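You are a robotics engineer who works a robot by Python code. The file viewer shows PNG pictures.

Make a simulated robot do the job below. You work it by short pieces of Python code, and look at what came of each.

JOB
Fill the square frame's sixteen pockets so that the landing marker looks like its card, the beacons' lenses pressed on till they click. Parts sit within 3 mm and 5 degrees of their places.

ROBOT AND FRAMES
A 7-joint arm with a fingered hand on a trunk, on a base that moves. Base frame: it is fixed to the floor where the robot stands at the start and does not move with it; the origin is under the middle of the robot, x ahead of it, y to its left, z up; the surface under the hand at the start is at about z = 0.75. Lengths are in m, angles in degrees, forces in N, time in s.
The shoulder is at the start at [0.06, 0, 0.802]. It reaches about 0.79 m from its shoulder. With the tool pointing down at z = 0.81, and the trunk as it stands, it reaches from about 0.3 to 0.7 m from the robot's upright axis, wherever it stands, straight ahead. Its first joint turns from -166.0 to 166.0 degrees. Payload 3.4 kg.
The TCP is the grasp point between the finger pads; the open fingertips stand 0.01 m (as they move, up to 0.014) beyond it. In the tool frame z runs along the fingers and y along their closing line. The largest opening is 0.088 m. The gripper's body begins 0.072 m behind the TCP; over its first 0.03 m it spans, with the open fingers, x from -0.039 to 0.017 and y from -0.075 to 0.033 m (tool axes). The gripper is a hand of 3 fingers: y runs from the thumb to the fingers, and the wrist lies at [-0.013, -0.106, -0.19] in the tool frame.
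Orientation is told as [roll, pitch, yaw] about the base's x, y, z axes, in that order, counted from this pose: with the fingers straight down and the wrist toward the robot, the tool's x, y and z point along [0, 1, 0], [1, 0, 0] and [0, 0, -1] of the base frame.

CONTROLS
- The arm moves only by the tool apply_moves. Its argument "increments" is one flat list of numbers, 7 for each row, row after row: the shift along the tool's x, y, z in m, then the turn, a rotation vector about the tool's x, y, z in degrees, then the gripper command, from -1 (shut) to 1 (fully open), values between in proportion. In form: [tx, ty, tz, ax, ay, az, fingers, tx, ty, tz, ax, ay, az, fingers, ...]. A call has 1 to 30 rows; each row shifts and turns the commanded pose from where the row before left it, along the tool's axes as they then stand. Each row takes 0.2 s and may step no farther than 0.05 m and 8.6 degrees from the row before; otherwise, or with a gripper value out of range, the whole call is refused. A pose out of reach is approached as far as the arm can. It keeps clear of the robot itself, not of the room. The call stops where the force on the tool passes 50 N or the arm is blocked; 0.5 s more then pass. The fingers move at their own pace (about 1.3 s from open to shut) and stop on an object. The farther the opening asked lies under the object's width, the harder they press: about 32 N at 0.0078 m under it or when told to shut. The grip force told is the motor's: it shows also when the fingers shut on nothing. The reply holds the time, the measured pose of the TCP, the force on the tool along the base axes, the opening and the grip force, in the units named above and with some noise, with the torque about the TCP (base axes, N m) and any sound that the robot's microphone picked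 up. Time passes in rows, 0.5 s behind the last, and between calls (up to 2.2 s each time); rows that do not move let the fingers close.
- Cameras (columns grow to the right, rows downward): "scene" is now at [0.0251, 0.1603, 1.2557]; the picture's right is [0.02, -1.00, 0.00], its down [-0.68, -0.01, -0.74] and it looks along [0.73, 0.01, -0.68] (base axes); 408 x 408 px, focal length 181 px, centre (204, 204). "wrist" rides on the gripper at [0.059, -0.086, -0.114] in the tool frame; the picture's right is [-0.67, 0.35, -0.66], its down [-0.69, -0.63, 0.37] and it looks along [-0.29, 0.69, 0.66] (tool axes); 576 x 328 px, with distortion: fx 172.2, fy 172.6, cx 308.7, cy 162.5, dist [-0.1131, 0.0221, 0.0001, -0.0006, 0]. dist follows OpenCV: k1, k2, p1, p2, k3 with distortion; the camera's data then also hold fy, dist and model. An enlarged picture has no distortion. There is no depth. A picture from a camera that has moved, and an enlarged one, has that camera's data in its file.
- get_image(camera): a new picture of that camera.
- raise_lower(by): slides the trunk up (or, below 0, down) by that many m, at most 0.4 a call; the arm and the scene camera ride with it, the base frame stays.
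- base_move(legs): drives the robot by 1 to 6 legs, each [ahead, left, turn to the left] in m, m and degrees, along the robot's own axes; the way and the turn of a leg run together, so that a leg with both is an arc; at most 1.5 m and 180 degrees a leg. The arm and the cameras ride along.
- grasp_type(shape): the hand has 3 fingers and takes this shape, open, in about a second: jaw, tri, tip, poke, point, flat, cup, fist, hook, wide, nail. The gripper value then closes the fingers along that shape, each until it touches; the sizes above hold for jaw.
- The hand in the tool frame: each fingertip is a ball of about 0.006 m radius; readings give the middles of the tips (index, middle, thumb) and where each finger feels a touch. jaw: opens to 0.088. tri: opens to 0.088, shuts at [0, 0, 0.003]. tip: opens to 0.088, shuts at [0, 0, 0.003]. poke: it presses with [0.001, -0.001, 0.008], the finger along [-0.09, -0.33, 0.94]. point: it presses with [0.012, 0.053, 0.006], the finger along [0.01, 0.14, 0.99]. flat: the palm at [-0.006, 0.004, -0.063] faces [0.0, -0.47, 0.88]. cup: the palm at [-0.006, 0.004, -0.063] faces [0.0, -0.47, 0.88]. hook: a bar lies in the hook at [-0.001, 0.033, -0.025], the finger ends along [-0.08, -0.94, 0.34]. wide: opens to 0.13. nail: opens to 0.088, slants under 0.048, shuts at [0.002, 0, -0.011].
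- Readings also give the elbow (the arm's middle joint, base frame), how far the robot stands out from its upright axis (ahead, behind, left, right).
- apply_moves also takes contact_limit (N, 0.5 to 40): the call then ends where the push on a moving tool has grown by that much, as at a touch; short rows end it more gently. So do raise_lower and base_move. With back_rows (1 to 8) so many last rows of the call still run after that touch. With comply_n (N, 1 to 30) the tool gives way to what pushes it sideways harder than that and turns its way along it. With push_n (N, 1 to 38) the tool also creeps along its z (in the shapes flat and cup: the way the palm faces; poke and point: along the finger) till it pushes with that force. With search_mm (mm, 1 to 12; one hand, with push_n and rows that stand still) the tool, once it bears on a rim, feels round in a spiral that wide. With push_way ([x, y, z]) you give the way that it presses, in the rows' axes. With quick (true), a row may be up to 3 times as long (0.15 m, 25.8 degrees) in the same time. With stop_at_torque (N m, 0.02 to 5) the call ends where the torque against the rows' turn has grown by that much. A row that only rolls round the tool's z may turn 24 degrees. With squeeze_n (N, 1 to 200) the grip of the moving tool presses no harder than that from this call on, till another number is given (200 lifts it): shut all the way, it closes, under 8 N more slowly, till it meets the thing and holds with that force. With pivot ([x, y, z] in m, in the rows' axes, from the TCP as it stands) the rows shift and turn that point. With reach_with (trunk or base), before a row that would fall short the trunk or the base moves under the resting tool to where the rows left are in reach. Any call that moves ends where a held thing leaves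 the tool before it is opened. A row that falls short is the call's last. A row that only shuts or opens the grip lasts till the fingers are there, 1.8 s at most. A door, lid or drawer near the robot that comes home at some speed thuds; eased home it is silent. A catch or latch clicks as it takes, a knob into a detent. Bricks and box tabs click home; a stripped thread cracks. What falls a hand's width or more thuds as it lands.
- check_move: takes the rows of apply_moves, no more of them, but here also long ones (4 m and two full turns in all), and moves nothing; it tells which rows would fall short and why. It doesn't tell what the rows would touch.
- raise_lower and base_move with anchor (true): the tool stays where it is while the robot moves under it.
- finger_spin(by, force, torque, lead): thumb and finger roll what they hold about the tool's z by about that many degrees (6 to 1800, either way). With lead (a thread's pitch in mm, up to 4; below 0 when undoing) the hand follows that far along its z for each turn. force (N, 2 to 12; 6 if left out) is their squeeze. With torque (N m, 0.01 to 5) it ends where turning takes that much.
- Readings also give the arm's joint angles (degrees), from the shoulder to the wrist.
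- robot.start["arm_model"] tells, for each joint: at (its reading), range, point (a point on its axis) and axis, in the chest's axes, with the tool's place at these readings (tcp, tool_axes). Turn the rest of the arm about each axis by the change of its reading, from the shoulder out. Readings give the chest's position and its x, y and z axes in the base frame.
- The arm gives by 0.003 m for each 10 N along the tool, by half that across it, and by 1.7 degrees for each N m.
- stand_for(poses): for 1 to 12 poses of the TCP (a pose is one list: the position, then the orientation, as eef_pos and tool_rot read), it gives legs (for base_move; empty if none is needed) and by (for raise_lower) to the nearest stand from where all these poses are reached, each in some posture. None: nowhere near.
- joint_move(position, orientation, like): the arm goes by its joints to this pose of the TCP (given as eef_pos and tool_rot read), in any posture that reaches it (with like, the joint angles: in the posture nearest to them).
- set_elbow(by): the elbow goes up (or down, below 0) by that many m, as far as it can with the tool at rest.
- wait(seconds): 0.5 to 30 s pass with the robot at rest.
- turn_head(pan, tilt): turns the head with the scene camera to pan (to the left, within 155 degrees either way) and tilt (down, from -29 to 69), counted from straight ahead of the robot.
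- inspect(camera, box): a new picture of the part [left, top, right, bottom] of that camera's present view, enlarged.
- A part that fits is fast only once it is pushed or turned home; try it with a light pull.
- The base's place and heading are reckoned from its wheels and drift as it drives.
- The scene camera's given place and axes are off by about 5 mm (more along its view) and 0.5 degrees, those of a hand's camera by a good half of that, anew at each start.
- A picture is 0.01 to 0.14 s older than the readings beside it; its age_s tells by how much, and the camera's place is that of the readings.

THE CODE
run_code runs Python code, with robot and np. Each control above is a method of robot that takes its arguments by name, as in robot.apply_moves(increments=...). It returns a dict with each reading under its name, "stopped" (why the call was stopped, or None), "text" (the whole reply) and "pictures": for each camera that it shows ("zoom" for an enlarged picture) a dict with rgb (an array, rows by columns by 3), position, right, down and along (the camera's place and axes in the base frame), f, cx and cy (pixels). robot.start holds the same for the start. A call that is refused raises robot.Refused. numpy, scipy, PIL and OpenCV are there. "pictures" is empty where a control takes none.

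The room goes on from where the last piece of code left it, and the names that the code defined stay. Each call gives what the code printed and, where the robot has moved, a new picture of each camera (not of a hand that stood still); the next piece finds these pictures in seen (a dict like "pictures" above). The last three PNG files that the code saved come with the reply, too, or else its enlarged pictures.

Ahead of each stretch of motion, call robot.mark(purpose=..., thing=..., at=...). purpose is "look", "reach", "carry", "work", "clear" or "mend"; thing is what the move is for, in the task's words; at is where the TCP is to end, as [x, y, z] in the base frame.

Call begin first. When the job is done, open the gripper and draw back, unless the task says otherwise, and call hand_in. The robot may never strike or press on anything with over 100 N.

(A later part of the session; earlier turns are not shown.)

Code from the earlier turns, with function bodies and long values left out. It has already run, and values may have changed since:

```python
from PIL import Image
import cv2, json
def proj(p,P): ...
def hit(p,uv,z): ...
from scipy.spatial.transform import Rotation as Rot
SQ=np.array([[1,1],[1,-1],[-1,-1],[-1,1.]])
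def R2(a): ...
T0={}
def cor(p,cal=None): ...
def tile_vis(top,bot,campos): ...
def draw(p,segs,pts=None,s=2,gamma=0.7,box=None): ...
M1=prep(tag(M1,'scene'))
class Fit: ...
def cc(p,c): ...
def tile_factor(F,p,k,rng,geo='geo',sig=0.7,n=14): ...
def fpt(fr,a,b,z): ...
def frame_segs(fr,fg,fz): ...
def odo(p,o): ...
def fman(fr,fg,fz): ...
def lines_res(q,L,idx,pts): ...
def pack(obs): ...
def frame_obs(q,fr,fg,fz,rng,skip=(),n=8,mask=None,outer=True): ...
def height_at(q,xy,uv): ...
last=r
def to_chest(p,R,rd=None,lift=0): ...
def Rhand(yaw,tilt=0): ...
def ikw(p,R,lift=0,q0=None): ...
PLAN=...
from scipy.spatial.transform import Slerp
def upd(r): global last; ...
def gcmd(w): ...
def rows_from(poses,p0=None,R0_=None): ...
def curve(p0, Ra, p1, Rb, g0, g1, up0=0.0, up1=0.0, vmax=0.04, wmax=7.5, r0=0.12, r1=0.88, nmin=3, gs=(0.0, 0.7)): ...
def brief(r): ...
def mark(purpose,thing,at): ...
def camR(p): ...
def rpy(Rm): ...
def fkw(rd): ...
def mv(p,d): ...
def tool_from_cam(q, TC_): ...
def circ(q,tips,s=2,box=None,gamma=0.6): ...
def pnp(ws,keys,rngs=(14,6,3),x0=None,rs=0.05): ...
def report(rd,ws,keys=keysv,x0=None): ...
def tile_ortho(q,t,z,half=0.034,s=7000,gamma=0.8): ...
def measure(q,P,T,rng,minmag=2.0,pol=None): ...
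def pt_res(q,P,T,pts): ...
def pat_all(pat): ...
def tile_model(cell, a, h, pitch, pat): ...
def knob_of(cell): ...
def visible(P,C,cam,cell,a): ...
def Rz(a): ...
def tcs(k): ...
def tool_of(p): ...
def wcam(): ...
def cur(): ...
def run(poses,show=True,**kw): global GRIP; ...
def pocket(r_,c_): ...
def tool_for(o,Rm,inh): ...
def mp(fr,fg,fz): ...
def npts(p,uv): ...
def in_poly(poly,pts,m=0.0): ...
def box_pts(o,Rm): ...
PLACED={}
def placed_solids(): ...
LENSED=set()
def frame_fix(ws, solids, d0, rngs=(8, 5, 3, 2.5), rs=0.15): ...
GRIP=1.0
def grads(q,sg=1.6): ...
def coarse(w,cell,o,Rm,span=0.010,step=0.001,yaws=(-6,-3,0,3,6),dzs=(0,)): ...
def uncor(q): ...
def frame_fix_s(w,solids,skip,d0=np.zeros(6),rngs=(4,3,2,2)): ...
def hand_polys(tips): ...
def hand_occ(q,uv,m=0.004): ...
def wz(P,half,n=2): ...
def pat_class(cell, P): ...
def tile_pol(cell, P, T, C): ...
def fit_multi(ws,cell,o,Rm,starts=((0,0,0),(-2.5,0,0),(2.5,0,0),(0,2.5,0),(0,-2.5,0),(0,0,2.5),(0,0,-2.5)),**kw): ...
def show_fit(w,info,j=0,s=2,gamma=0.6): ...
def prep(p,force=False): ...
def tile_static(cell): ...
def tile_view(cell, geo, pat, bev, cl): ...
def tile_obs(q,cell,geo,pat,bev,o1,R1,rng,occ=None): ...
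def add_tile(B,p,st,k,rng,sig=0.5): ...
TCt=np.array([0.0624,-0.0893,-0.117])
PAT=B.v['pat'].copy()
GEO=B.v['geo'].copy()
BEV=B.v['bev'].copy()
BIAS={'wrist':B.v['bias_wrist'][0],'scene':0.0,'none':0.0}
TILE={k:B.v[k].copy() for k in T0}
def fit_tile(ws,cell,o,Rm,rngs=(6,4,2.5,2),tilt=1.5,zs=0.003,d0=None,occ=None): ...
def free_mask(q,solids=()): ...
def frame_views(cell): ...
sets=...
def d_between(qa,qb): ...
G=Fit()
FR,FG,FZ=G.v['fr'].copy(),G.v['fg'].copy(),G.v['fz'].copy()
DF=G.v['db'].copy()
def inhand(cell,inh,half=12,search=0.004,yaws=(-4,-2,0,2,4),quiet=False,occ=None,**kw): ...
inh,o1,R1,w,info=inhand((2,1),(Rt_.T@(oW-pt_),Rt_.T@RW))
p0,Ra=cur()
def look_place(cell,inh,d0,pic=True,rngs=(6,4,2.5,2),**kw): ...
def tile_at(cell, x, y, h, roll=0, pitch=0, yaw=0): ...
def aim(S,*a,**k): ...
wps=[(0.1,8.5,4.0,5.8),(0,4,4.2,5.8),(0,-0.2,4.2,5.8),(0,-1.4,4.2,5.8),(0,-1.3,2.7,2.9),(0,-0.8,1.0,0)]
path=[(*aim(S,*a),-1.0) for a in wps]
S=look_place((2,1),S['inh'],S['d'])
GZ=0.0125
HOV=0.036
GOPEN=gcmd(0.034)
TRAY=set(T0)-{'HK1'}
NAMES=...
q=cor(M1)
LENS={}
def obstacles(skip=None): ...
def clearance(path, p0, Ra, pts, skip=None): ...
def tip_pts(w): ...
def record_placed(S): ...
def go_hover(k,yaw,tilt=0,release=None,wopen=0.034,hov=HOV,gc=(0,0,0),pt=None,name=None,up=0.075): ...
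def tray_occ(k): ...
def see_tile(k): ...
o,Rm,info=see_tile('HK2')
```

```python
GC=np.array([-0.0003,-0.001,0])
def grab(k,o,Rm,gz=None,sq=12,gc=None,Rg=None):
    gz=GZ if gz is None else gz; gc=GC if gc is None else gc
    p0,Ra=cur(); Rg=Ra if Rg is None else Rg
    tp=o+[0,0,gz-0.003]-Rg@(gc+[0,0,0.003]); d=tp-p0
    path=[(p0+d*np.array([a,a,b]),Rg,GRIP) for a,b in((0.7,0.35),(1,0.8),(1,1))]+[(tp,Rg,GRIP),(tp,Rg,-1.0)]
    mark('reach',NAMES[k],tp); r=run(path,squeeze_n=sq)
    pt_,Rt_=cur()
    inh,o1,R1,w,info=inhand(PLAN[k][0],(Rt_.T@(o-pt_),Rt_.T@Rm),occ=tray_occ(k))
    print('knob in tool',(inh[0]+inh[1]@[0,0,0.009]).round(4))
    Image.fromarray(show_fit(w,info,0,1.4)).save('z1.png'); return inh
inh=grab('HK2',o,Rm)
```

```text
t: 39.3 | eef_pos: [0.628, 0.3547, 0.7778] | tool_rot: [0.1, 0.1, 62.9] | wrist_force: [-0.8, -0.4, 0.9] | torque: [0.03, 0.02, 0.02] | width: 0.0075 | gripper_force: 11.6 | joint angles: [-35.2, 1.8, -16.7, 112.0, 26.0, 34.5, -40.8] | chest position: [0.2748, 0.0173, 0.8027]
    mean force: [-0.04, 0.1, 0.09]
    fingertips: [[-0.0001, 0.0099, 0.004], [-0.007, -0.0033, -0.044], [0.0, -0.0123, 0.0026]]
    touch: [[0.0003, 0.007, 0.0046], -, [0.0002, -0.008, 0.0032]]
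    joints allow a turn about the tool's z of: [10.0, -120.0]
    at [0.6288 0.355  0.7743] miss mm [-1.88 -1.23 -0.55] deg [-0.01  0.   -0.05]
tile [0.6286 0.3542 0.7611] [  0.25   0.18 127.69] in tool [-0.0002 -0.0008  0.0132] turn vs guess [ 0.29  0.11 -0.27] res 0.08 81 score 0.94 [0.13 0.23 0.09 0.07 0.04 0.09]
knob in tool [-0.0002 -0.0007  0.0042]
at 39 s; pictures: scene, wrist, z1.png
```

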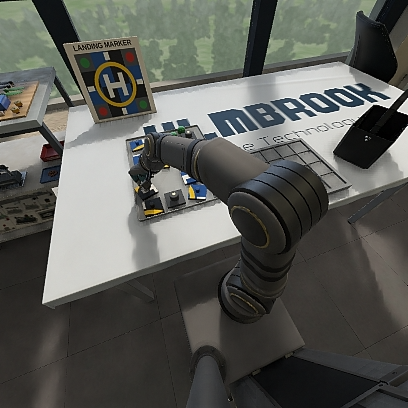

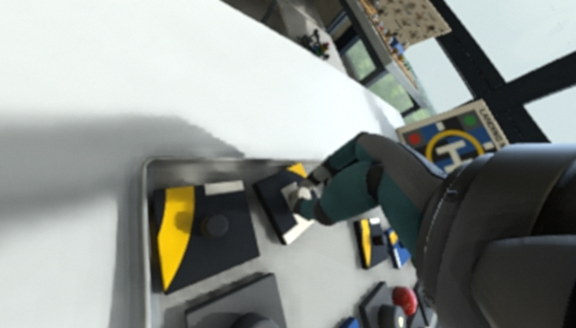

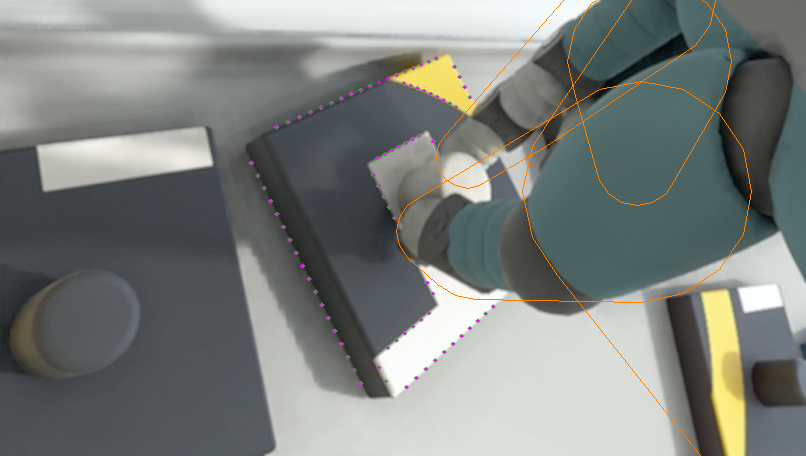

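```python
w=wz(tcs('K2'),10); o2,R2_,inf=fit_tile([w],PLAN['K2'][0],np.r_[TILE['K2'][:2],GEO[0]],Rz(TILE['K2'][2]),tilt=0.1,zs=0.001); print('K2 vs map',((o2-np.r_[TILE['K2'][:2],GEO[0]])*1000).round(2),inf['score'])
TILT=4.0; OFF=1.8
def lead(cell): return (-1 if cell[0]==3 else 1),(1 if cell[1]==0 else -1)
def tilt_of(cell,f=1): lx,ly=lead(cell); return (-ly*TILT*f,lx*TILT*f)
def held_pts(inh):
    u=np.linspace(-1,1,7); sq=np.array([(a,b) for a in u for b in u])*GEO[1]
    return np.c_[sq,np.full(len(sq),-GEO[2])]@inh[1].T+inh[0]
def carry(k,inh,up0=0.085,up1=0.085,h=18,r0=0.12,r1=0.85):
    cell=PLAN[k][0]; lx,ly=lead(cell)
    tp,tR=tool_for(*tile_at(cell,-lx*OFF,-ly*OFF,h,*tilt_of(cell)),inh); p0,Ra=cur()
    lift=[(p0+[0,0,0.004],Ra,-1.0),(p0+[0,0,0.013],Ra,-1.0)]
    path=lift+curve(lift[-1][0],Ra,tp,tR,-1,-1,up0=up0-0.013,up1=up1,r0=r0,r1=r1)
    path.append(path[-1])
    cl=clearance(path[2:],lift[-1][0],Ra,held_pts(inh),skip=k); ck=robot.check_move(increments=rows_from(path,p0,Ra))['text'].split('\n')[0]
    print('rows',len(path),'clearance',cl,ck,'hand',rpy(tR).round(1)); assert 'every row is in reach' in ck and cl[0]>0.003
    mark('carry',NAMES[k],tp); r=run(path); TRAY.discard(k); return r
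def frame_fix(ws,solids,d0,rngs=(6,4,2.5,2),rs=0.15):
    L=frame_segs(FR,FG,FZ)[0]; sol=list(solids)+placed_solids(); G=Fit()
    G.var('d',d0,mean=np.zeros(6),sig=[rs,rs,rs,2,2,2])
    for cell in PLACED: G.var(cell,np.zeros(3),sig=[0.35,0.35,0.4])
    def ppose(cell,t): o_,R_=PLACED[cell]; return o_+[t[0]/1000,t[1]/1000,0],Rz(t[2])@R_
    for rng in rngs:
        G.fac=[]; dbg=[]; d=G.v['d']; G.prior['d']=(np.r_[ROTF,0,0,0],np.array([rs,rs,rs,2,2,2]) if rng<5 else np.array([.05,.05,.05,2,2,1])); sg=max(0.6,rng/4)
        for ww in ws:
            q=cor(ww); qm=mv(q,d); obs=frame_obs(qm,FR,FG,FZ,rng,mask=free_mask(qm,sol)); pl=[np.zeros((0,2))]
            if obs:
                i1,p1=pack(obs); pl.append(p1); G.add(['d'],lambda d,q=q,i1=i1,p1=p1:lines_res(mv(q,d),L,i1,p1)/sg)
            fm=free_mask(qm,list(solids)+placed_solids()[1::2])
            for cell in PLACED:
                ob=tile_obs(qm,cell,GEO,PAT,BEV,*ppose(cell,G.v[cell]),rng,occ=fm)
                if ob is None: continue
                C=tile_static(cell)[0][ob['I']]; keep=(C==8)|((C<4)&(ob['wt']<0.7))
                if keep.sum()<4: continue
                P,T,pts,br=ob['P'][ob['I'][keep]],ob['T'][ob['I'][keep]],ob['pts'][keep],ob['br'][keep]; pl.append(pts)
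                def fn(d,t,q=q,cell=cell,P=P,T=T,pts=pts,br=br):
                    o_,R_=ppose(cell,t); return (pt_res(mv(q,d),P@R_.T+o_,T@R_.T,pts)-BIAS['wrist']*br)/sg
                G.add(['d',cell],fn)
            dbg.append(np.vstack(pl))
        G.solve(3)
    return G.v['d'],dict(res=np.median(np.abs(G.r))*sg,n=len(G.r),sd=G.sd['d'],pts=dbg,tiles={c:G.v[c] for c in PLACED})
ROTF=np.array([0.1,0.05,0])
r=carry('HK2',inh)
S=look_place((1,2),inh,np.r_[ROTF,0,0,0],rngs=(9,6,4,2.5,2))
```

```text
K2 vs map [-0.57 -0.12 -1.  ] 0.9400873672766528
Traceback (most recent call last):
  File "code48", line 42, in <module>
    r=carry('HK2',inh)
  File "code48", line 14, in carry
    cl=clearance(path[2:],lift[-1][0],Ra,held_pts(inh),skip=k); ck=robot.check_move(increments=rows_from(path,p0,Ra))['text'].split('\n')[0]
                                                                   ~~~~~~~~~~~~~~~~^^^^^^^^^^^^^^^^^^^^^^^^^^^^^^^^^^
Refused: increments must be a list of 7 to 210 entries
at 39 s; pictures: 392_zoom.png, 393_zoom.png
```

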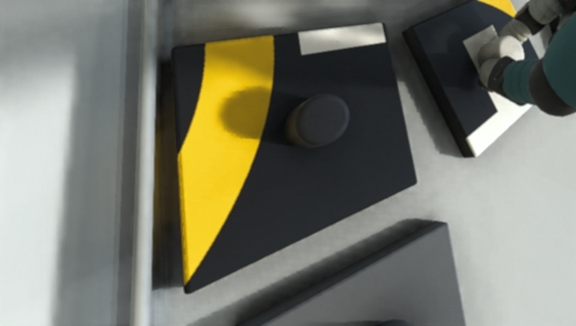

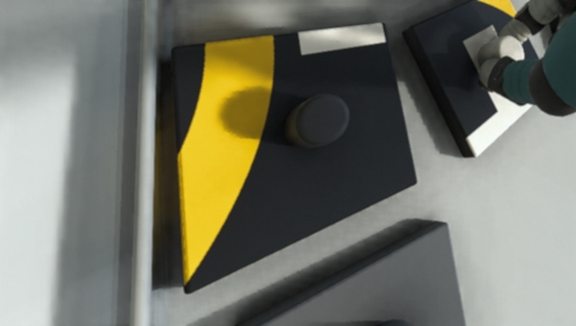

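```python
def trap(x,a):
    x=np.clip(x,0,1); return np.where(x<a,x*x/(2*a),np.where(x>1-a,1-a-(1-x)**2/(2*a),x-a/2))/(1-a)
def curve(p0,Ra,p1,Rb,g0,g1,up0=0.0,up1=0.0,vmax=0.045,wmax=8.3,r0=0.12,r1=0.92,nmin=3,gs=(0.0,0.7),nmax=27):
    c0=p0+[0,0,up0] if up0 else p0+(p1+[0,0,up1]-p0)/3; c1=p1+[0,0,up1] if up1 else p1+(c0-p1)/3
    t=np.linspace(0,1,400)[:,None]; Bz=(1-t)**3*p0+3*(1-t)**2*t*c0+3*(1-t)*t*t*c1+t**3*p1
    s=np.r_[0,np.cumsum(np.linalg.norm(np.diff(Bz,axis=0),axis=1))]; Ls=max(s[-1],1e-9)
    sl=Slerp([0,1],Rot.from_matrix([Ra,Rb]))
    for n in range(nmin,nmax+1):
        x=np.arange(1,n+1)/n; e=trap(x,0.26)
        P=np.stack([np.interp(e*Ls,s,Bz[:,i]) for i in range(3)],1)
        Q=sl(trap((x-r0)/(r1-r0),0.15))
        dp=np.linalg.norm(np.diff(np.vstack([p0,P]),axis=0),axis=1).max()
        Qa=Rot.concatenate([Rot.from_matrix(Ra),Q]); dw=np.degrees((Qa[:-1].inv()*Qa[1:]).magnitude()).max()
        if dp<=vmax and dw<=wmax: break
    else: raise ValueError('too long')
    G=g0+(g1-g0)*np.clip((x-gs[0])/(gs[1]-gs[0]),0,1)
    return [(P[i],Q[i].as_matrix(),float(G[i])) for i in range(n)]
def carry(k,inh,up0=0.085,up1=0.085,h=18,r0=0.08,r1=0.88):
    cell=PLAN[k][0]; lx,ly=lead(cell)
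    tp,tR=tool_for(*tile_at(cell,-lx*OFF,-ly*OFF,h,*tilt_of(cell)),inh); p0,Ra=cur()
    lift=[(p0+[0,0,0.004],Ra,-1.0),(p0+[0,0,0.013],Ra,-1.0)]
    path=lift+curve(lift[-1][0],Ra,tp,tR,-1,-1,up0=up0-0.013,up1=up1,r0=r0,r1=r1)
    path.append(path[-1])
    cl=clearance(path[2:],lift[-1][0],Ra,held_pts(inh),skip=k); ck=robot.check_move(increments=rows_from(path,p0,Ra))['text'].split('\n')[0]
    print('rows',len(path),'clearance',cl,ck,'hand',rpy(tR).round(1)); assert 'every row is in reach' in ck and cl[0]>0.003
    mark('carry',NAMES[k],tp); r=run(path); TRAY.discard(k); return r
ROTF=np.array([0.1,0.05,0])
r=carry('HK2',inh)
S=look_place((1,2),inh,np.r_[ROTF,0,0,0],rngs=(9,6,4,2.5,2))
```

```text
rows 23 clearance (np.float64(0.0133), 'K2', 1) every row is in reach hand [ -1.8   5.2 -44.5]
t: 44.7 | eef_pos: [0.7751, -0.1838, 0.8077] | tool_rot: [-1.7, 4.9, -44.3] | wrist_force: [0.1, -0.5, -1.4] | torque: [-0.02, 0.03, 0.06] | width: 0.0086 | gripper_force: 12.1 | joint angles: [13.4, 17.9, -37.8, 88.6, -0.2, 46.7, 17.6] | chest position: [0.275, 0.0168, 0.8029]
    fingertips: [[-0.0001, 0.0099, 0.004], [-0.0071, -0.0029, -0.0483], [-0.0006, -0.0118, 0.0035]]
    touch: [[0.0002, 0.0065, 0.0038], -, [0.0004, -0.0083, 0.0037]]
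    joints allow a turn about the tool's z of: [80.0, -110.0]
    at [ 0.7748 -0.1838  0.8063] miss mm [2.63 1.29 3.84] deg [-0.14 -0.17  0.37]
tile [ 0.773  -0.1829  0.7925] [ 4.49  3.9  20.54] in tool [-0.0002 -0.0007  0.0139] turn vs guess [0.63 0.31 0.33] res 0.09 83 score 0.88 [0.22 0.17 0.09 0.03 0.07 0.1 ]
frame fix [ 0.39  0.   -0.17  0.87 -1.26  0.13] res 0.24 418 [0.04 0.02 0.01 0.08 0.09 0.12]
  tile vs pocket mm [2.25 0.85] bottom over floor 20.53 deg [ 4.86  3.76 -0.12] corners [[31.9, 31.7, 21.1], [31.4, -28.4, 16.0], [-28.7, -28.2, 20.0], [-28.2, 31.8, 25.1]]
at 45 s; pictures: scene, wrist, w1.png
```

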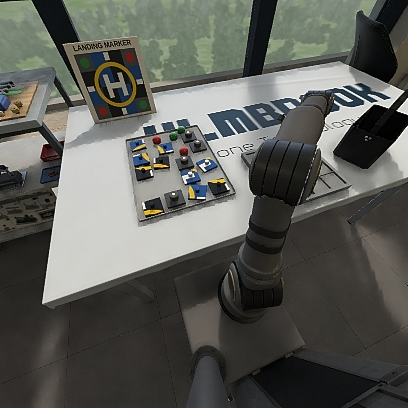

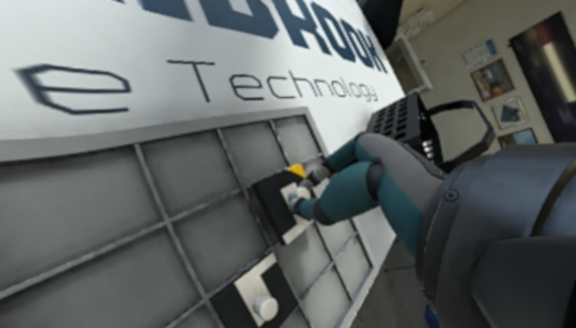

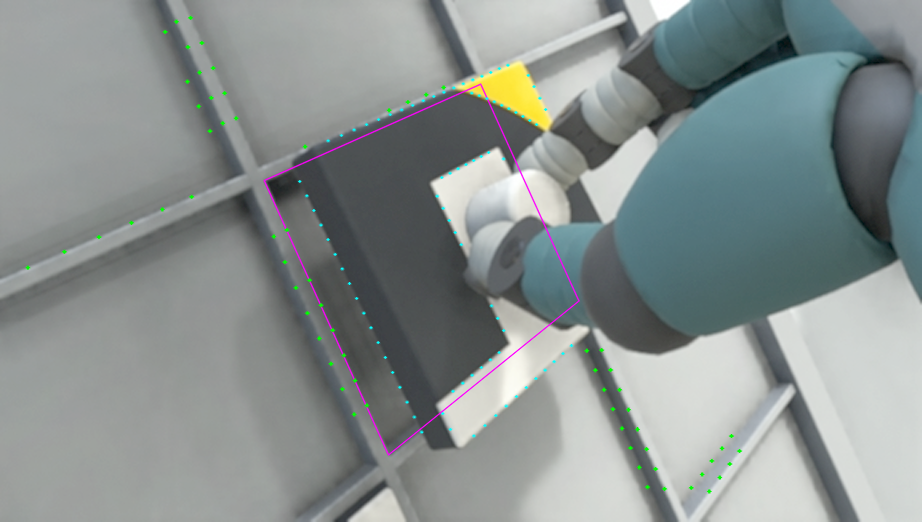

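```python
def insert(k,S,lim=6):
    cell=S['cell']; lx,ly=lead(cell); t=np.array(tilt_of(cell))
    wps=[(-OFF,13.0,1),(-OFF,8.5,1),(-OFF,6.6,1),(0.2,6.4,1),(OFF-0.2,6.2,1),(OFF-0.4,3.8,0.45),(0.7,1.0,0)]
    path=[(*aim(S,lx*a,ly*a,h,*(t*f)),-1.0) for a,h,f in wps]
    mark('carry',NAMES[k],path[-1][0]); r=run(path,contact_limit=lim)
    return look_place(cell,S['inh'],S['d'])
L,N,K=frame_segs(FR,FG,FZ); Lt=[l for l,k in zip(L,K) if k[2]]
ims=[draw(mv(cor(ww),S['d']),Lt,p1,s=1.2) for ww,p1 in zip(S['ws'],S['fi']['pts'])][1:5]
Image.fromarray(np.vstack([np.hstack(ims[i:i+2]) for i in (0,2)])).save('z2.png'); print(S['fi']['tiles'])
S=insert('HK2',S)
```

```text
{(2, 1): array([-0.57011605,  0.57421974, -0.52521571])}
t: 46.7 | eef_pos: [0.7718, -0.1862, 0.7881] | tool_rot: [-0.6, -1.4, -43.8] | wrist_force: [0.1, 0.2, -0.1] | torque: [-0.01, 0.02, -0.01] | width: 0.0089 | gripper_force: 12.4 | joint angles: [9.4, 13.7, -40.0, 99.4, -5.7, 33.7, 22.5] | chest position: [0.275, 0.0169, 0.8029]
    fingertips: [[0.0007, 0.0091, 0.0031], [-0.0071, -0.0029, -0.0483], [0.0011, -0.0121, 0.0035]]
    touch: [[0.0008, 0.0067, 0.0031], -, [0.0014, -0.0095, 0.0028]]
    joints allow a turn about the tool's z of: [100.0, -120.0]
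    at [ 0.7715 -0.1869  0.7864] miss mm [-1.08 -1.79 -0.55] deg [-0.2  -0.23  0.01]
tile [ 0.7716 -0.1876  0.7715] [ 0.23 -1.01 21.51] in tool [-0.0003  0.0001  0.015 ] turn vs guess [ 0.35  1.3  -0.81] res 0.23 79 score 0.76 [0.24 0.18 0.1  0.04 0.08 0.1 ]
frame fix [ 0.41  0.35 -0.26  1.36 -0.72  0.1 ] res 0.22 386 [0.03 0.02 0.01 0.06 0.06 0.07]
  tile vs pocket mm [-1.01 -2.49] bottom over floor -0.81 deg [ 0.74 -0.84  0.74] corners [[28.9, 28.1, 0.0], [29.6, -32.1, -0.8], [-30.6, -32.9, -1.6], [-31.4, 27.4, -0.9]]
at 47 s; pictures: scene, wrist, z2.png, w1.png
```

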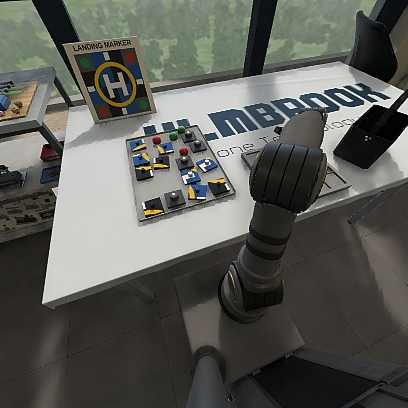

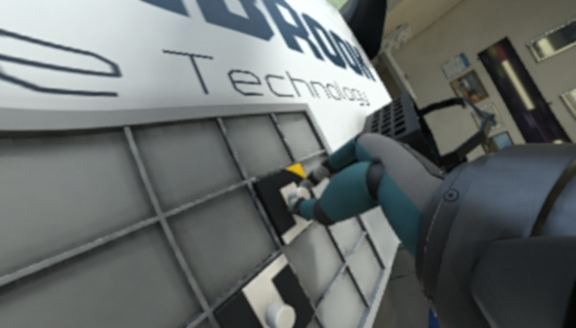

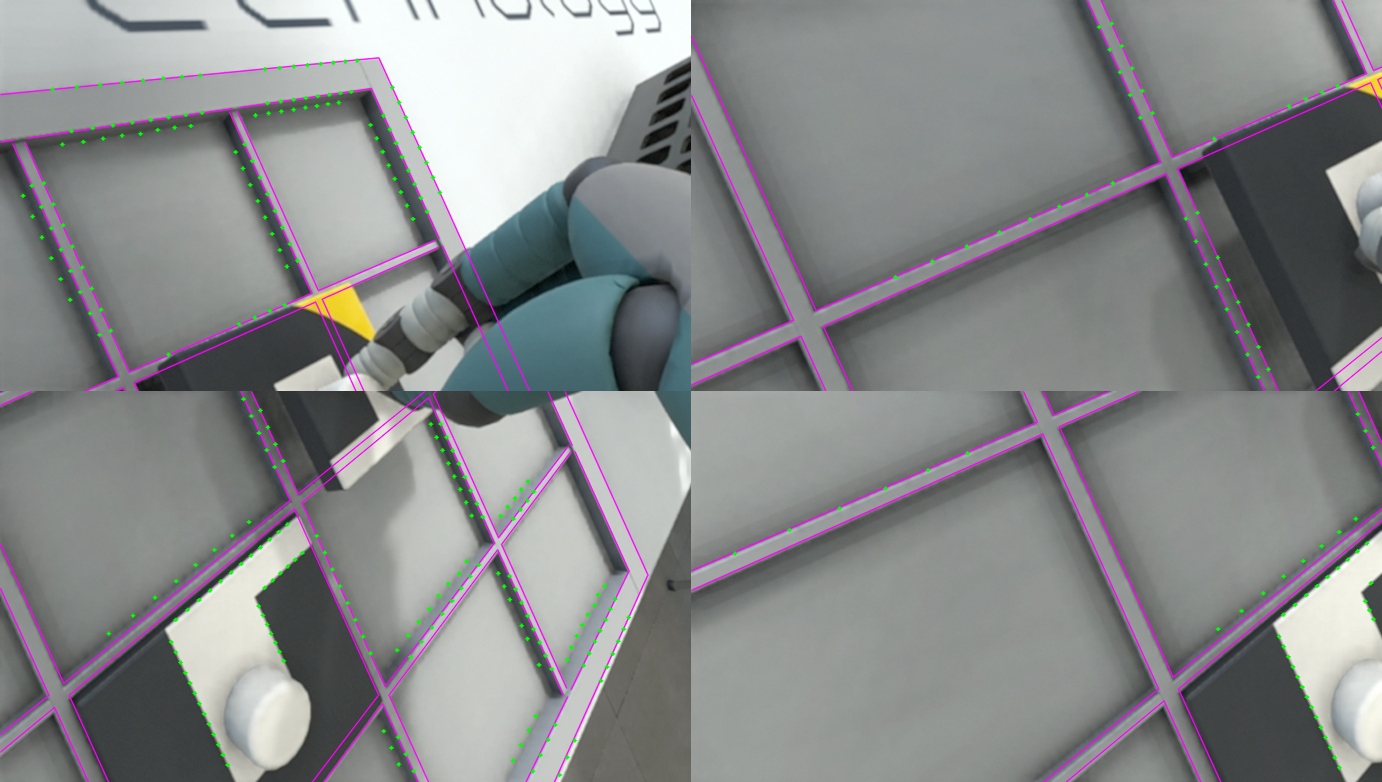

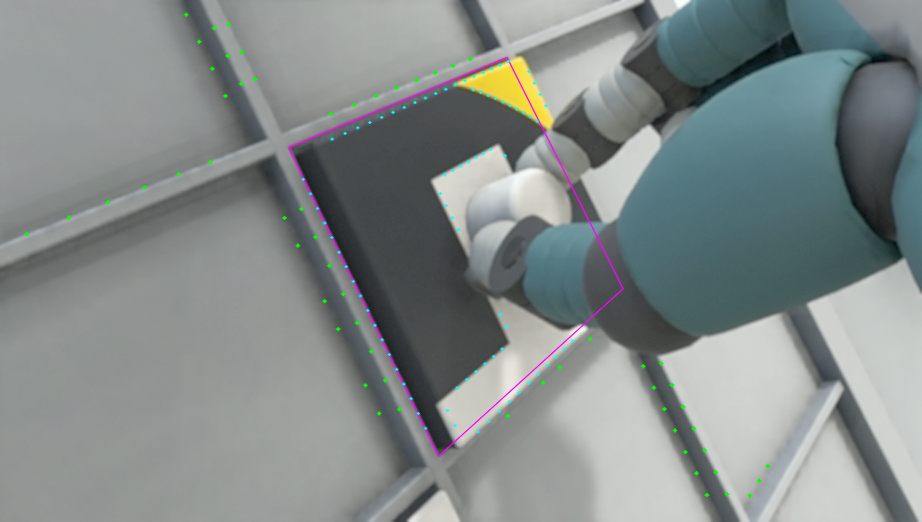

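```python
NOBOT=[False]
_tv=tile_view
def tile_view(cell,geo,pat,bev,cl):
    P,T,C,Nn,ok,pol,wt=_tv(cell,geo,pat,bev,cl)
    if NOBOT[0]:
        for i in range(4):
            if (ok&(C==i+4)).any(): ok=ok&(C!=i+4)
    return P,T,C,Nn,ok,pol,wt
def check_in(cell,inh,d0):
    NOBOT[0]=True
    try: return look_place(cell,inh,d0,tilt=1.0,zs=0.001,search=0)
    finally: NOBOT[0]=False
inhH=(np.array([-0.0002,-0.0007,0.0139]),S['inh'][1])
S2_=check_in((1,2),inhH,S['d'])
sets.append(('dd',S2_['ws'],[box_pts(S2_['o'],S2_['R'])]+placed_solids(),()))
G0=G; G=Fit()
G.var('fr',FR,sig=[.02,.02,2]); G.var('fg',FG,mean=[0.0643,0.0015,0.1271,0.139],sig=[.00003,.0005,.003,.003]); G.var('fz',FZ,sig=[.003,.002,.002,.0001])
for dk,ws,sol,sk in sets: G.var(dk,G0.v[dk] if dk in G0.v else S2_['d'],mean=np.zeros(6),sig=[.3,.3,.1,.7,.7,.7] if dk!='dc' else [.1,.1,.2,3,3,3])
for rng in (3,2.5,2,2):
    G.fac=[]; rr={}
    for dk,ws,sol,sk in sets:
        for ww in ws:
            q=cor(ww); qm=mv(q,G.v[dk]); obs=frame_obs(qm,G.v['fr'],G.v['fg'],G.v['fz'],rng,skip=sk,mask=free_mask(qm,sol))
            if not obs: continue
            i1,p1=pack(obs); fn=lambda fr,fg,fz,d,q=q,i1=i1,p1=p1:lines_res(mv(q,d),frame_segs(fr,fg,fz)[0],i1,p1)/0.5
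            G.add(['fr','fg','fz',dk],fn); rr.setdefault(dk,[]).append(fn)
    G.solve(3)
print({k:G.v[k].round(5) for k in G.v})
for dk in rr: print(dk,[round(np.median(np.abs(f(G.v['fr'],G.v['fg'],G.v['fz'],G.v[dk])))*0.5,2) for f in rr[dk]])
```

```text
tile [ 0.7712 -0.1866  0.7721] [-0.51 -1.71 21.58] in tool [ 0.0001 -0.0008  0.0144] turn vs guess [-0.96  0.33 -0.04] res 0.16 66 score 0.83 [0.26 0.18 0.1  0.04 0.11 0.11]
frame fix [ 0.41  0.34 -0.27  1.35 -0.7   0.07] res 0.21 380 [0.03 0.02 0.01 0.06 0.06 0.07]
  tile vs pocket mm [-1.03 -1.42] bottom over floor -0.22 deg [-0.01 -1.55  0.8 ] corners [[28.9, 29.1, 0.6], [29.8, -31.1, 0.6], [-30.4, -31.9, -1.0], [-31.3, 28.3, -1.0]]
{'fr': array([ 0.72998, -0.16555, 20.59749]), 'fg': array([0.0643 , 0.00144, 0.12715, 0.13889]), 'fz': array([0.76121, 0.00583, 0.00774, 0.01   ]), 'da': array([ 0.24679,  0.16352,  0.04405, -0.83403,  0.00132, -0.3713 ]), 'db': array([ 0.07054,  0.04809,  0.143  , -0.00334,  0.29215,  0.26684]), 'dc': array([ 0.05849,  0.01994,  0.08475, -1.23116,  0.69568,  0.19066]), 'dd': array([ 0.4279 ,  0.36211, -0.18131,  0.90594, -0.33063,  0.09719])}
da [np.float64(0.26), np.float64(0.13), np.float64(0.2), np.float64(0.15)]
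db [np.float64(0.1), np.float64(0.11), np.float64(0.26), np.float64(0.19), np.float64(0.15)]
dc [np.float64(0.08)]
dd [np.float64(0.25), np.float64(0.23), np.float64(0.13), np.float64(0.2), np.float64(0.27)]
at 47 s; pictures: w1.png
```

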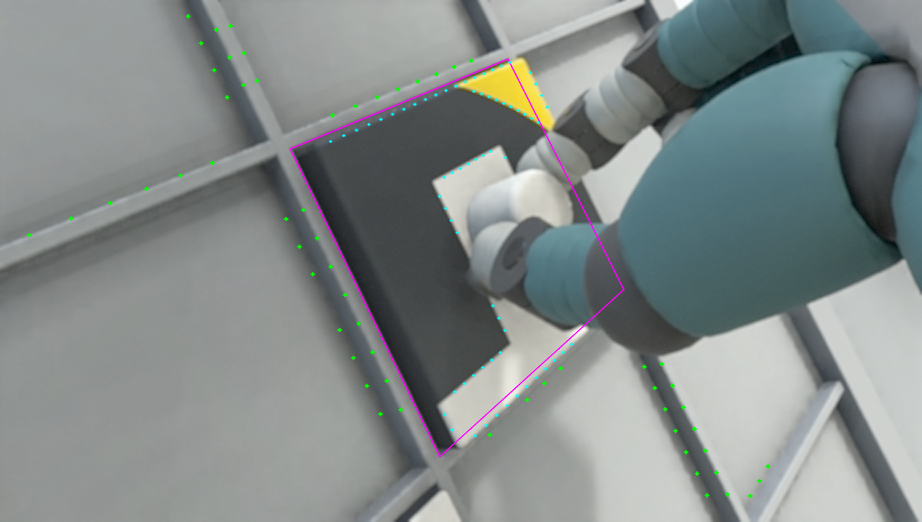

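```python
FR,FG,FZ=G.v['fr'].copy(),G.v['fg'].copy(),G.v['fz'].copy(); ROTF=np.array([0.22,0.15,0])
frame_fix.__defaults__=((6,4,2.5,2),0.25)
def record_placed(S):
    loc=np.clip(S['corners'][:,:2].mean(0)*0.5,-0.4,0.4)
    PLACED[tuple(S['cell'])]=tile_at(S['cell'],loc[0],loc[1],0,0,0,np.clip(S['eul'][2]*0.5,-0.5,0.5))
def insert(k,S,lim=6):
    cell=S['cell']; lx,ly=lead(cell); t=np.array(tilt_of(cell))
    wps=[(-OFF,13.0,1),(-OFF,8.6,1),(-OFF,6.9,1),(0.2,6.7,1),(OFF-0.2,6.5,1),(OFF-0.4,4.1,0.45),(0.7,1.4,0)]
    path=[(*aim(S,lx*a,ly*a,h,*(t*f)),-1.0) for a,h,f in wps]
    mark('carry',NAMES[k],path[-1][0]); r=run(path,contact_limit=lim)
    return check_in(cell,S['inh'],S['d'])
def brief(r):
    s=f"t {r['t']} F {r['wrist_force']} w {r['width']} gf {r['gripper_force']} q {r['joint angles']} chest {r['chest position']}"
    print(s)
    for l in r['text'].split('\n'):
        if l.split(':')[0] not in ['t','eef_pos','tool_rot','wrist_force','torque','width','gripper_force','joint angles','chest position','shape','elbow','trunk travel left (down, up)','robot x, y, heading','stands out','chest axes','head pan, tilt',"joints allow a turn about the tool's z of",'fingertips']: print('   ',l)
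def fetch(k,yaw,prev,tilt=0):
    global inh
    r=go_hover(k,yaw,tilt,release=prev); assert not r['stopped']
    o,Rm,info=see_tile(k); assert info['score']>0.7 and np.linalg.norm(o[:2]-TILE[k][:2])<0.005
    inh=grab(k,o,Rm); kn=inh[0]+inh[1]@[0,0,0.009]
    assert abs(kn[0])<0.0025 and last['gripper_force']>6
    r=carry(k,inh); assert not r['stopped']
    return look_place(PLAN[k][0],inh,np.r_[ROTF,0,0,0],rngs=(9,6,4,2.5,2))
record_placed(S2_)
S=fetch('HB1',40,'black centre tile')
```

```text
rows 15 clearance (np.float64(0.0068), (1, 2), 1) every row is in reach
t 51.8 F [0.3, 0.4, -0.7] w 0.0308 gf 0.1 q [-32.6, -8.9, -33.5, 117.3, 13.3, 35.8, -29.1] chest [0.2748, 0.0171, 0.8028]
    at [0.6955 0.2062 0.7999] miss mm [ 0.31 -0.12  2.24] deg [ 0.5  -0.13 -0.5 ]
tile [0.6957 0.2058 0.7612] [4.1000e-01 6.0000e-02 1.1019e+02] in tool [-0.0006 -0.0004  0.0387] turn vs guess [0.41 0.08 0.09] res 0.16 79 score 0.79 [0.15 0.14 0.11 0.09 0.04 0.14]
   vs map mm [ 0.49 -0.52 -0.45]
t 53.5 F [0.5, -0.2, 1.5] w 0.0098 gf 0.0 q [-33.5, -6.3, -35.1, 120.1, 18.1, 31.3, -33.8] chest [0.2747, 0.0171, 0.8028]
    mean force: [-0.14, -0.09, 0.56]
    touch: [[0.0023, 0.0123, 0.0092], -, [0.0008, -0.009, 0.0026]]
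    at [0.6976 0.2086 0.7735] miss mm [ 1.35  2.01 -0.21] deg [-0.    0.05 -0.08]
tile [0.6959 0.2069 0.7619] [ -0.36   0.5  110.18] in tool [-0.0003 -0.0025  0.0116] turn vs guess [-0.58 -0.66  0.  ] res 0.12 66 score 0.8 [0.18 0.27 0.12 0.09 0.04 0.12]
knob in tool [-0.0001 -0.0025  0.0026]
Traceback (most recent call last):
  File "code52", line 26, in <module>
    S=fetch('HB1',40,'black centre tile')
  File "code52", line 22, in fetch
    assert abs(kn[0])<0.0025 and last['gripper_force']>6
           ^^^^^^^^^^^^^^^^^^^^^^^^^^^^^^^^^^^^^^^^^^^^^
AssertionError
at 53 s; pictures: scene, wrist, z1.png
```

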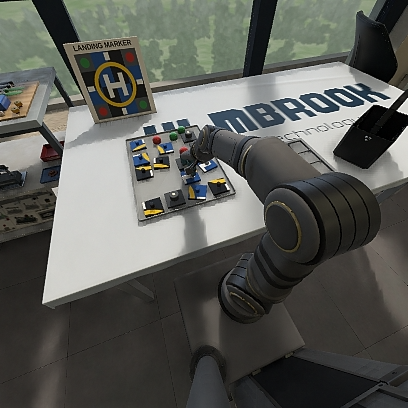

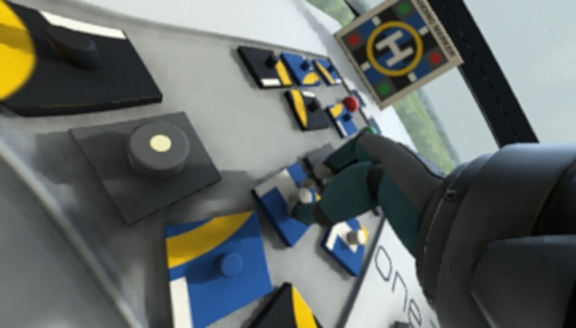

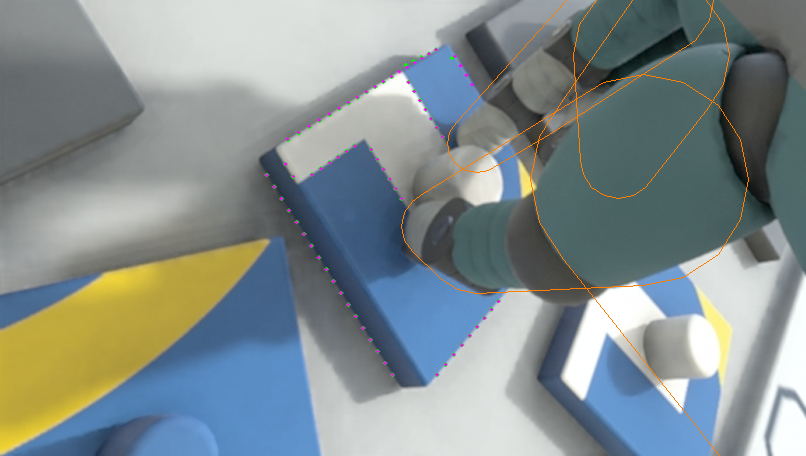

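```python
GZ=0.0138; print(last['fingertips'])
p0,Ra=cur(); tp=p0+[0,0,0.002]+Ra@[0,-0.001,0]
mark('reach','blue centre tile',tp); r=run([(tp,Ra,-1.0),(tp,Ra,-1.0),(tp,Ra,-1.0)]); print(last['fingertips'])
inh,o1,R1,w,info=inhand(PLAN['HB1'][0],(inh[0]+[0,0.001,0.002],inh[1]),occ=tray_occ('HB1')); print('knob in tool',(inh[0]+inh[1]@[0,0,0.009]).round(4))
Image.fromarray(show_fit(w,info,0,1.4)).save('z1.png')
```

```text
[[0.0, 0.0113, 0.0049], [-0.0065, -0.0038, -0.0394], [0.0004, -0.015, 0.0032]]
t 54.6 F [-0.2, 0.1, -0.2] w 0.0072 gf 5.3 q [-33.4, -6.7, -34.8, 120.2, 17.5, 31.4, -33.2] chest [0.2748, 0.0171, 0.8028]
    mean force: [-0.1, -0.37, -0.43]
    touch: [[-0.0001, 0.0058, 0.0034], -, [-0.0007, -0.0103, 0.0036]]
    at [0.6961 0.2094 0.7739] miss mm [-0.77  1.47 -1.59] deg [-0.08  0.16  0.17]
[[0.0004, 0.0089, 0.004], [-0.007, -0.0034, -0.0472], [-0.0007, -0.0142, 0.0029]]
tile [0.6948 0.2081 0.7627] [  0.55   0.66 111.2 ] in tool [-0.0003 -0.0019  0.0112] turn vs guess [ 0.74  0.11 -0.84] res 0.06 46 score 0.85 [0.21 0.33 0.19 0.16 0.05 0.19]
knob in tool [-0.0002 -0.0018  0.0022]
at 55 s; pictures: scene, wrist, z1.png
```

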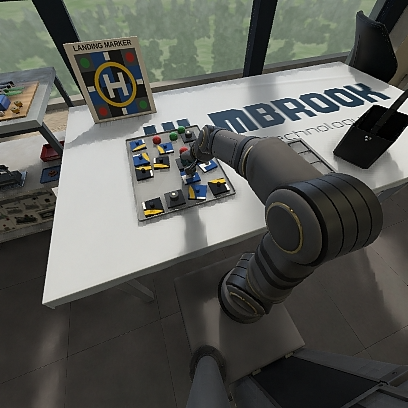

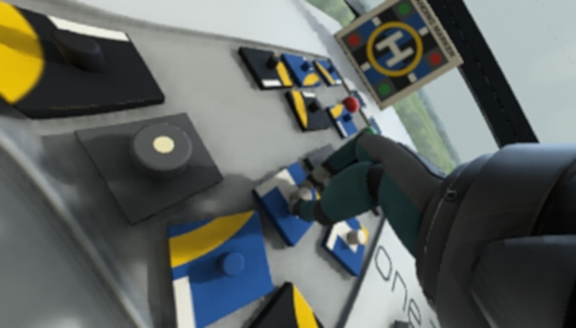

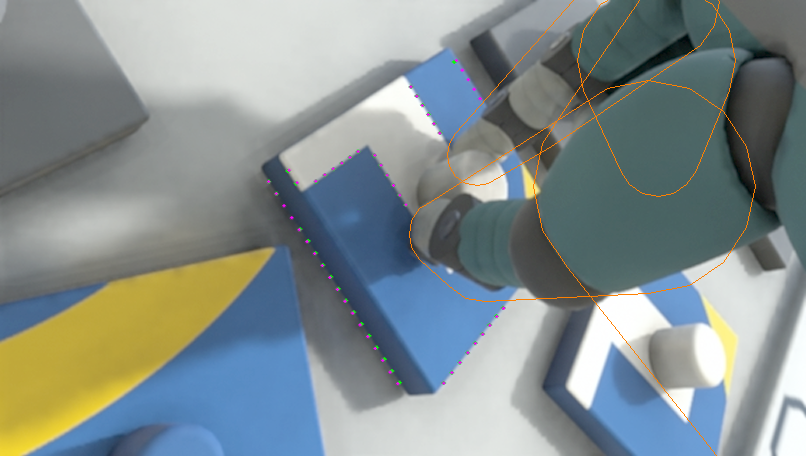

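```python
def tile_view(cell,geo,pat,bev,cl):
    P,T,C=tile_model(cell,geo[1],geo[2],geo[3],pat); C,Nn,pol0,inpr=tile_static(cell); b,cz=bev
    ok=np.ones(len(P),bool); rk,hk=knob_of(cell); v=cl-P
    for z in np.linspace(0,hk+0.001,8):
        Q=P+v*((z-P[:,2])/v[:,2])[:,None]; ok&=np.hypot(Q[:,0],Q[:,1])>rk+0.0012
    pol=pol0.copy(); P=P.copy(); wt=np.ones(len(P))
    for i in range(4):
        top=C==i; bot=C==i+4; n=np.r_[(SQ[i]+SQ[(i+1)%4])/2,0]; v=cl-n*geo[1]; cs=n@v/np.linalg.norm(v)
        m=np.cross(T[top][0],v); m/=np.linalg.norm(m); m=m if m@n>0 else -m
        if cs>0:
            pol[top]=-1; pol[bot]=1; ok&=~(top&~inpr); P[top]+=[0,0,-cz]; wt[top]=0.6; wt[bot]=0.7
            P[bot]+=-b*n+[0,0,b]+b*m
            if cs<0.15: ok&=~top
            if NOBOT[0]: ok&=~bot
        else:
            pol[top&~inpr]=1; P[top]+=-b*n-[0,0,b]+b*m; wt[top]=0.8; ok&=~bot
            if NOBOT[0] and cs>-0.3: ok&=~(top&~inpr)
    return P,T,C,Nn,ok,pol,wt
r=carry('HB1',inh)
S=look_place(PLAN['HB1'][0],inh,np.r_[ROTF,0,0,0],rngs=(9,6,4,2.5,2))
```

```text
rows 20 clearance (np.float64(0.0151), (2, 1), 14) every row is in reach hand [ -1.7   4.1 -51.2]
t 58.8 F [-0.7, 0.1, -1.0] w 0.0055 gf 5.4 q [12.9, 6.6, -39.6, 101.6, -12.4, 43.5, 26.8] chest [0.2749, 0.0168, 0.8028]
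    touch: [[0.0, 0.0054, 0.0045], -, [-0.0004, -0.0103, 0.0028]]
    at [ 0.7108 -0.2084  0.8023] miss mm [-1.23 -0.38  1.98] deg [-0.2   0.12 -0.08]
tile [ 0.7086 -0.2067  0.7907] [ 3.68  4.   20.38] in tool [-0.0002 -0.0018  0.0118] turn vs guess [-0.22  0.13  0.1 ] res 0.14 67 score 0.84 [0.22 0.16 0.1  0.04 0.1  0.13]
frame fix [ 0.19  0.06  0.18  0.23 -0.77  0.21] res 0.16 423 [0.04 0.03 0.02 0.09 0.1  0.1 ]
  tile vs pocket mm [-2.04  0.63] bottom over floor 19.25 deg [ 3.88  3.99 -0.01] corners [[27.4, 31.4, 19.2], [27.1, -28.7, 15.1], [-32.9, -28.7, 19.3], [-32.6, 31.4, 23.4]]
at 59 s; pictures: scene, wrist, w1.png
```

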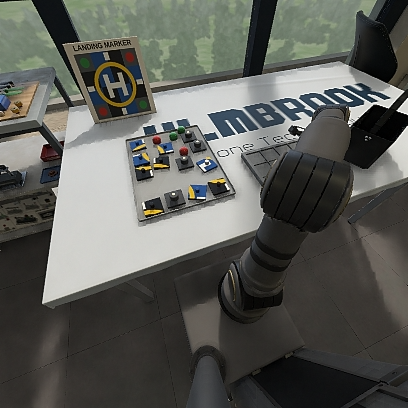

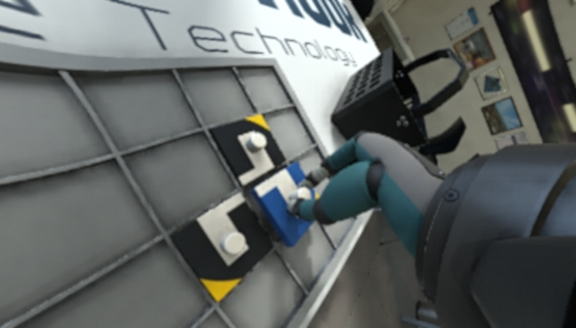

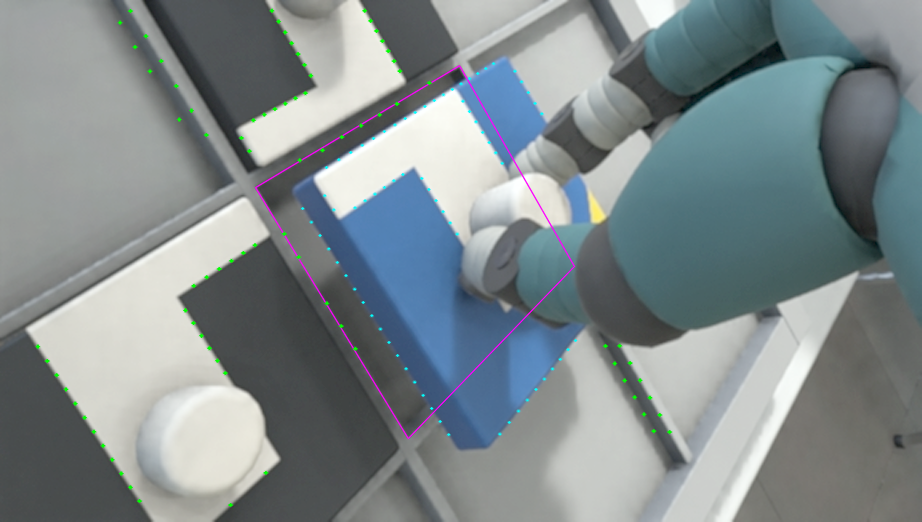

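```python
S=insert('HB1',S)
```

```text
t 61.1 F [-1.4, 0.9, 0.5] w 0.0074 gf 5.3 q [11.1, 3.9, -40.4, 109.3, -18.5, 33.0, 33.9] chest [0.2748, 0.0169, 0.8028]
    touch: [[0.0014, 0.0051, 0.0039], -, [0.0005, -0.0106, 0.0033]]
    at [ 0.7141 -0.2093  0.784 ] miss mm [ 1.33 -1.01 -0.68] deg [-0.05  0.    0.06]
tile [ 0.7122 -0.2074  0.7729] [ 0.31  0.67 20.48] in tool [-0.0004 -0.0029  0.0111] turn vs guess [ 0.73 -0.43 -0.  ] res 0.06 46 score 0.97 [0.3  0.27 0.15 0.09 0.21 0.19]
frame fix [ 0.4  -0.18  0.02 -0.75 -1.05  0.12] res 0.23 384 [0.04 0.02 0.02 0.07 0.09 0.09]
  tile vs pocket mm [ 0.42 -0.76] bottom over floor 0.86 deg [ 0.63  0.36 -0.09] corners [[30.5, 29.4, 1.0], [30.4, -30.8, 0.3], [-29.8, -30.7, 0.7], [-29.7, 29.5, 1.4]]
at 61 s; pictures: scene, wrist, w1.png
```

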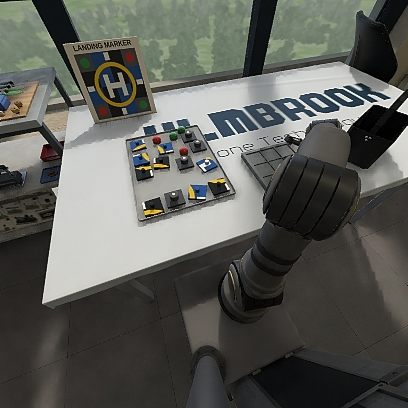

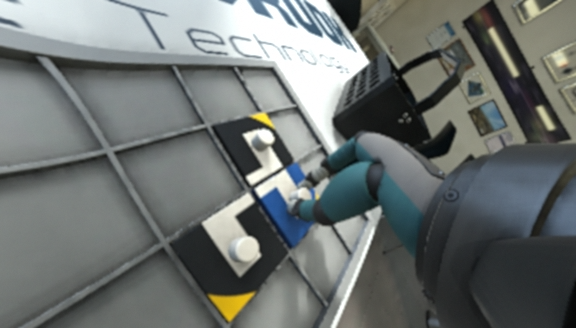

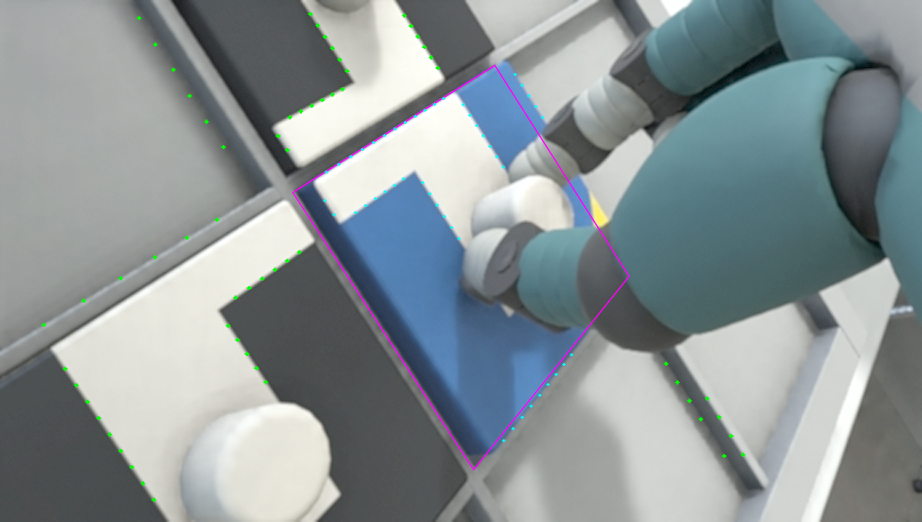

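```python
def seated(S): return S['corners'][:,2].max()<3.6 and np.abs(S['loc']).max()<0.002
def do_tile(k,yaw,prev,tilt=0):
    global S
    assert seated(S); record_placed(S)
    S=fetch(k,yaw,prev,tilt)
    assert S['info']['score']>0.65 and S['fi']['res']<0.35 and np.abs(S['d'][3:]).max()<3 and np.abs(S['loc']).max()<0.007 and abs(S['eul'][2])<5
    S=insert(k,S); print('SEATED' if seated(S) else 'NOT SEATED')
do_tile('HB2',-42,'blue centre tile')
```

```text
rows 12 clearance (np.float64(0.0073), (2, 2), 1) every row is in reach
t 65.6 F [0.2, 0.4, -0.4] w 0.0306 gf 0.0 q [-14.1, 9.7, -8.9, 98.5, -37.4, 62.0, 83.6] chest [0.2749, 0.0172, 0.8028]
    at [0.7605 0.151  0.7983] miss mm [2.09 3.78 0.64] deg [ 0.17 -0.29  0.09]
tile [0.7584 0.1486 0.7628] [  0.09   0.12 -56.01] in tool [-0.0034 -0.      0.0355] turn vs guess [ 0.09  0.11 -0.02] res 0.17 101 score 0.88 [0.14 0.12 0.09 0.03 0.09 0.15]
   vs map mm [0.01 1.4  1.11]
t 68.2 F [0.5, -0.1, 0.0] w 0.0087 gf 12.1 q [-14.0, 9.9, -9.3, 102.2, -38.6, 58.7, 85.9] chest [0.2749, 0.0172, 0.8028]
    mean force: [0.03, 0.1, 0.3]
    touch: [[0.0013, 0.0067, 0.0035], -, [0.0001, -0.009, 0.0036]]
    at [0.7585 0.1452 0.7756] miss mm [-0.9  -2.99 -1.02] deg [-0.03 -0.01 -0.16]
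tile [0.759  0.148  0.7611] [  0.12   0.25 -56.73] in tool [ 0.0024 -0.0015  0.0145] turn vs guess [0.12 0.07 0.71] res 0.15 99 score 0.9 [0.19 0.12 0.09 0.03 0.09 0.13]
knob in tool [ 0.0024 -0.0015  0.0055]
rows 17 clearance (np.float64(0.0131), 'bm', 0) every row is in reach hand [ 5.   2.5 35.2]
t 71.9 F [0.1, -0.3, -0.5] w 0.0082 gf 11.6 q [21.2, 25.8, -45.6, 82.4, 53.6, 80.8, -86.2] chest [0.275, 0.0168, 0.8024]
    touch: [[0.0006, 0.0062, 0.0033], -, [0.0007, -0.0089, 0.0022]]
    at [ 0.75   -0.1248  0.8059] miss mm [-1.2   0.41  2.41] deg [0.16 0.3  0.13]
tile [ 0.7462 -0.1229  0.7912] [ 3.5   4.14 20.3 ] in tool [ 0.0024 -0.0013  0.015 ] turn vs guess [ 0.07 -0.73  0.44] res 0.17 79 score 0.68 [0.19 0.21 0.1  0.11 0.03 0.19]
frame fix [-0.04  0.02  0.03  0.54 -1.22  0.09] res 0.14 551 [0.02 0.03 0.01 0.1  0.07 0.08]
  tile vs pocket mm [-1.97  0.73] bottom over floor 19.95 deg [ 3.47  4.17 -0.27] corners [[27.6, 31.3, 19.6], [27.1, -28.9, 15.9], [-33.0, -28.6, 20.3], [-32.5, 31.5, 24.0]]
t 73.8 F [0.8, 0.5, -0.6] w 0.0081 gf 11.8 q [20.3, 23.0, -44.7, 89.7, 55.5, 73.6, -93.1] chest [0.275, 0.0168, 0.8023]
    touch: [[0.0012, 0.0053, 0.0035], -, [0.0012, -0.0098, 0.0036]]
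    at [ 0.7511 -0.1265  0.7881] miss mm [-0.63 -1.8   0.36] deg [0.03 0.19 0.03]
tile [ 0.748  -0.1248  0.7731] [ 0.73 -0.18 20.49] in tool [ 0.0029 -0.0015  0.015 ] turn vs guess [-0.47  0.51  0.1 ] res 0.1 58 score 0.86 [0.19 0.27 0.13 0.16 0.03 0.21]
frame fix [ 0.13  0.35  0.02  1.81 -0.52 -0.68] res 0.12 446 [0.02 0.04 0.01 0.08 0.06 0.09]
  tile vs pocket mm [-0.03 -0.83] bottom over floor 0.38 deg [ 0.98  0.1  -0.09] corners [[30.1, 29.4, 0.8], [30.0, -30.8, -0.2], [-30.2, -30.7, -0.1], [-30.1, 29.5, 0.9]]
SEATED
at 74 s; pictures: scene, wrist, z1.png, w1.png
```

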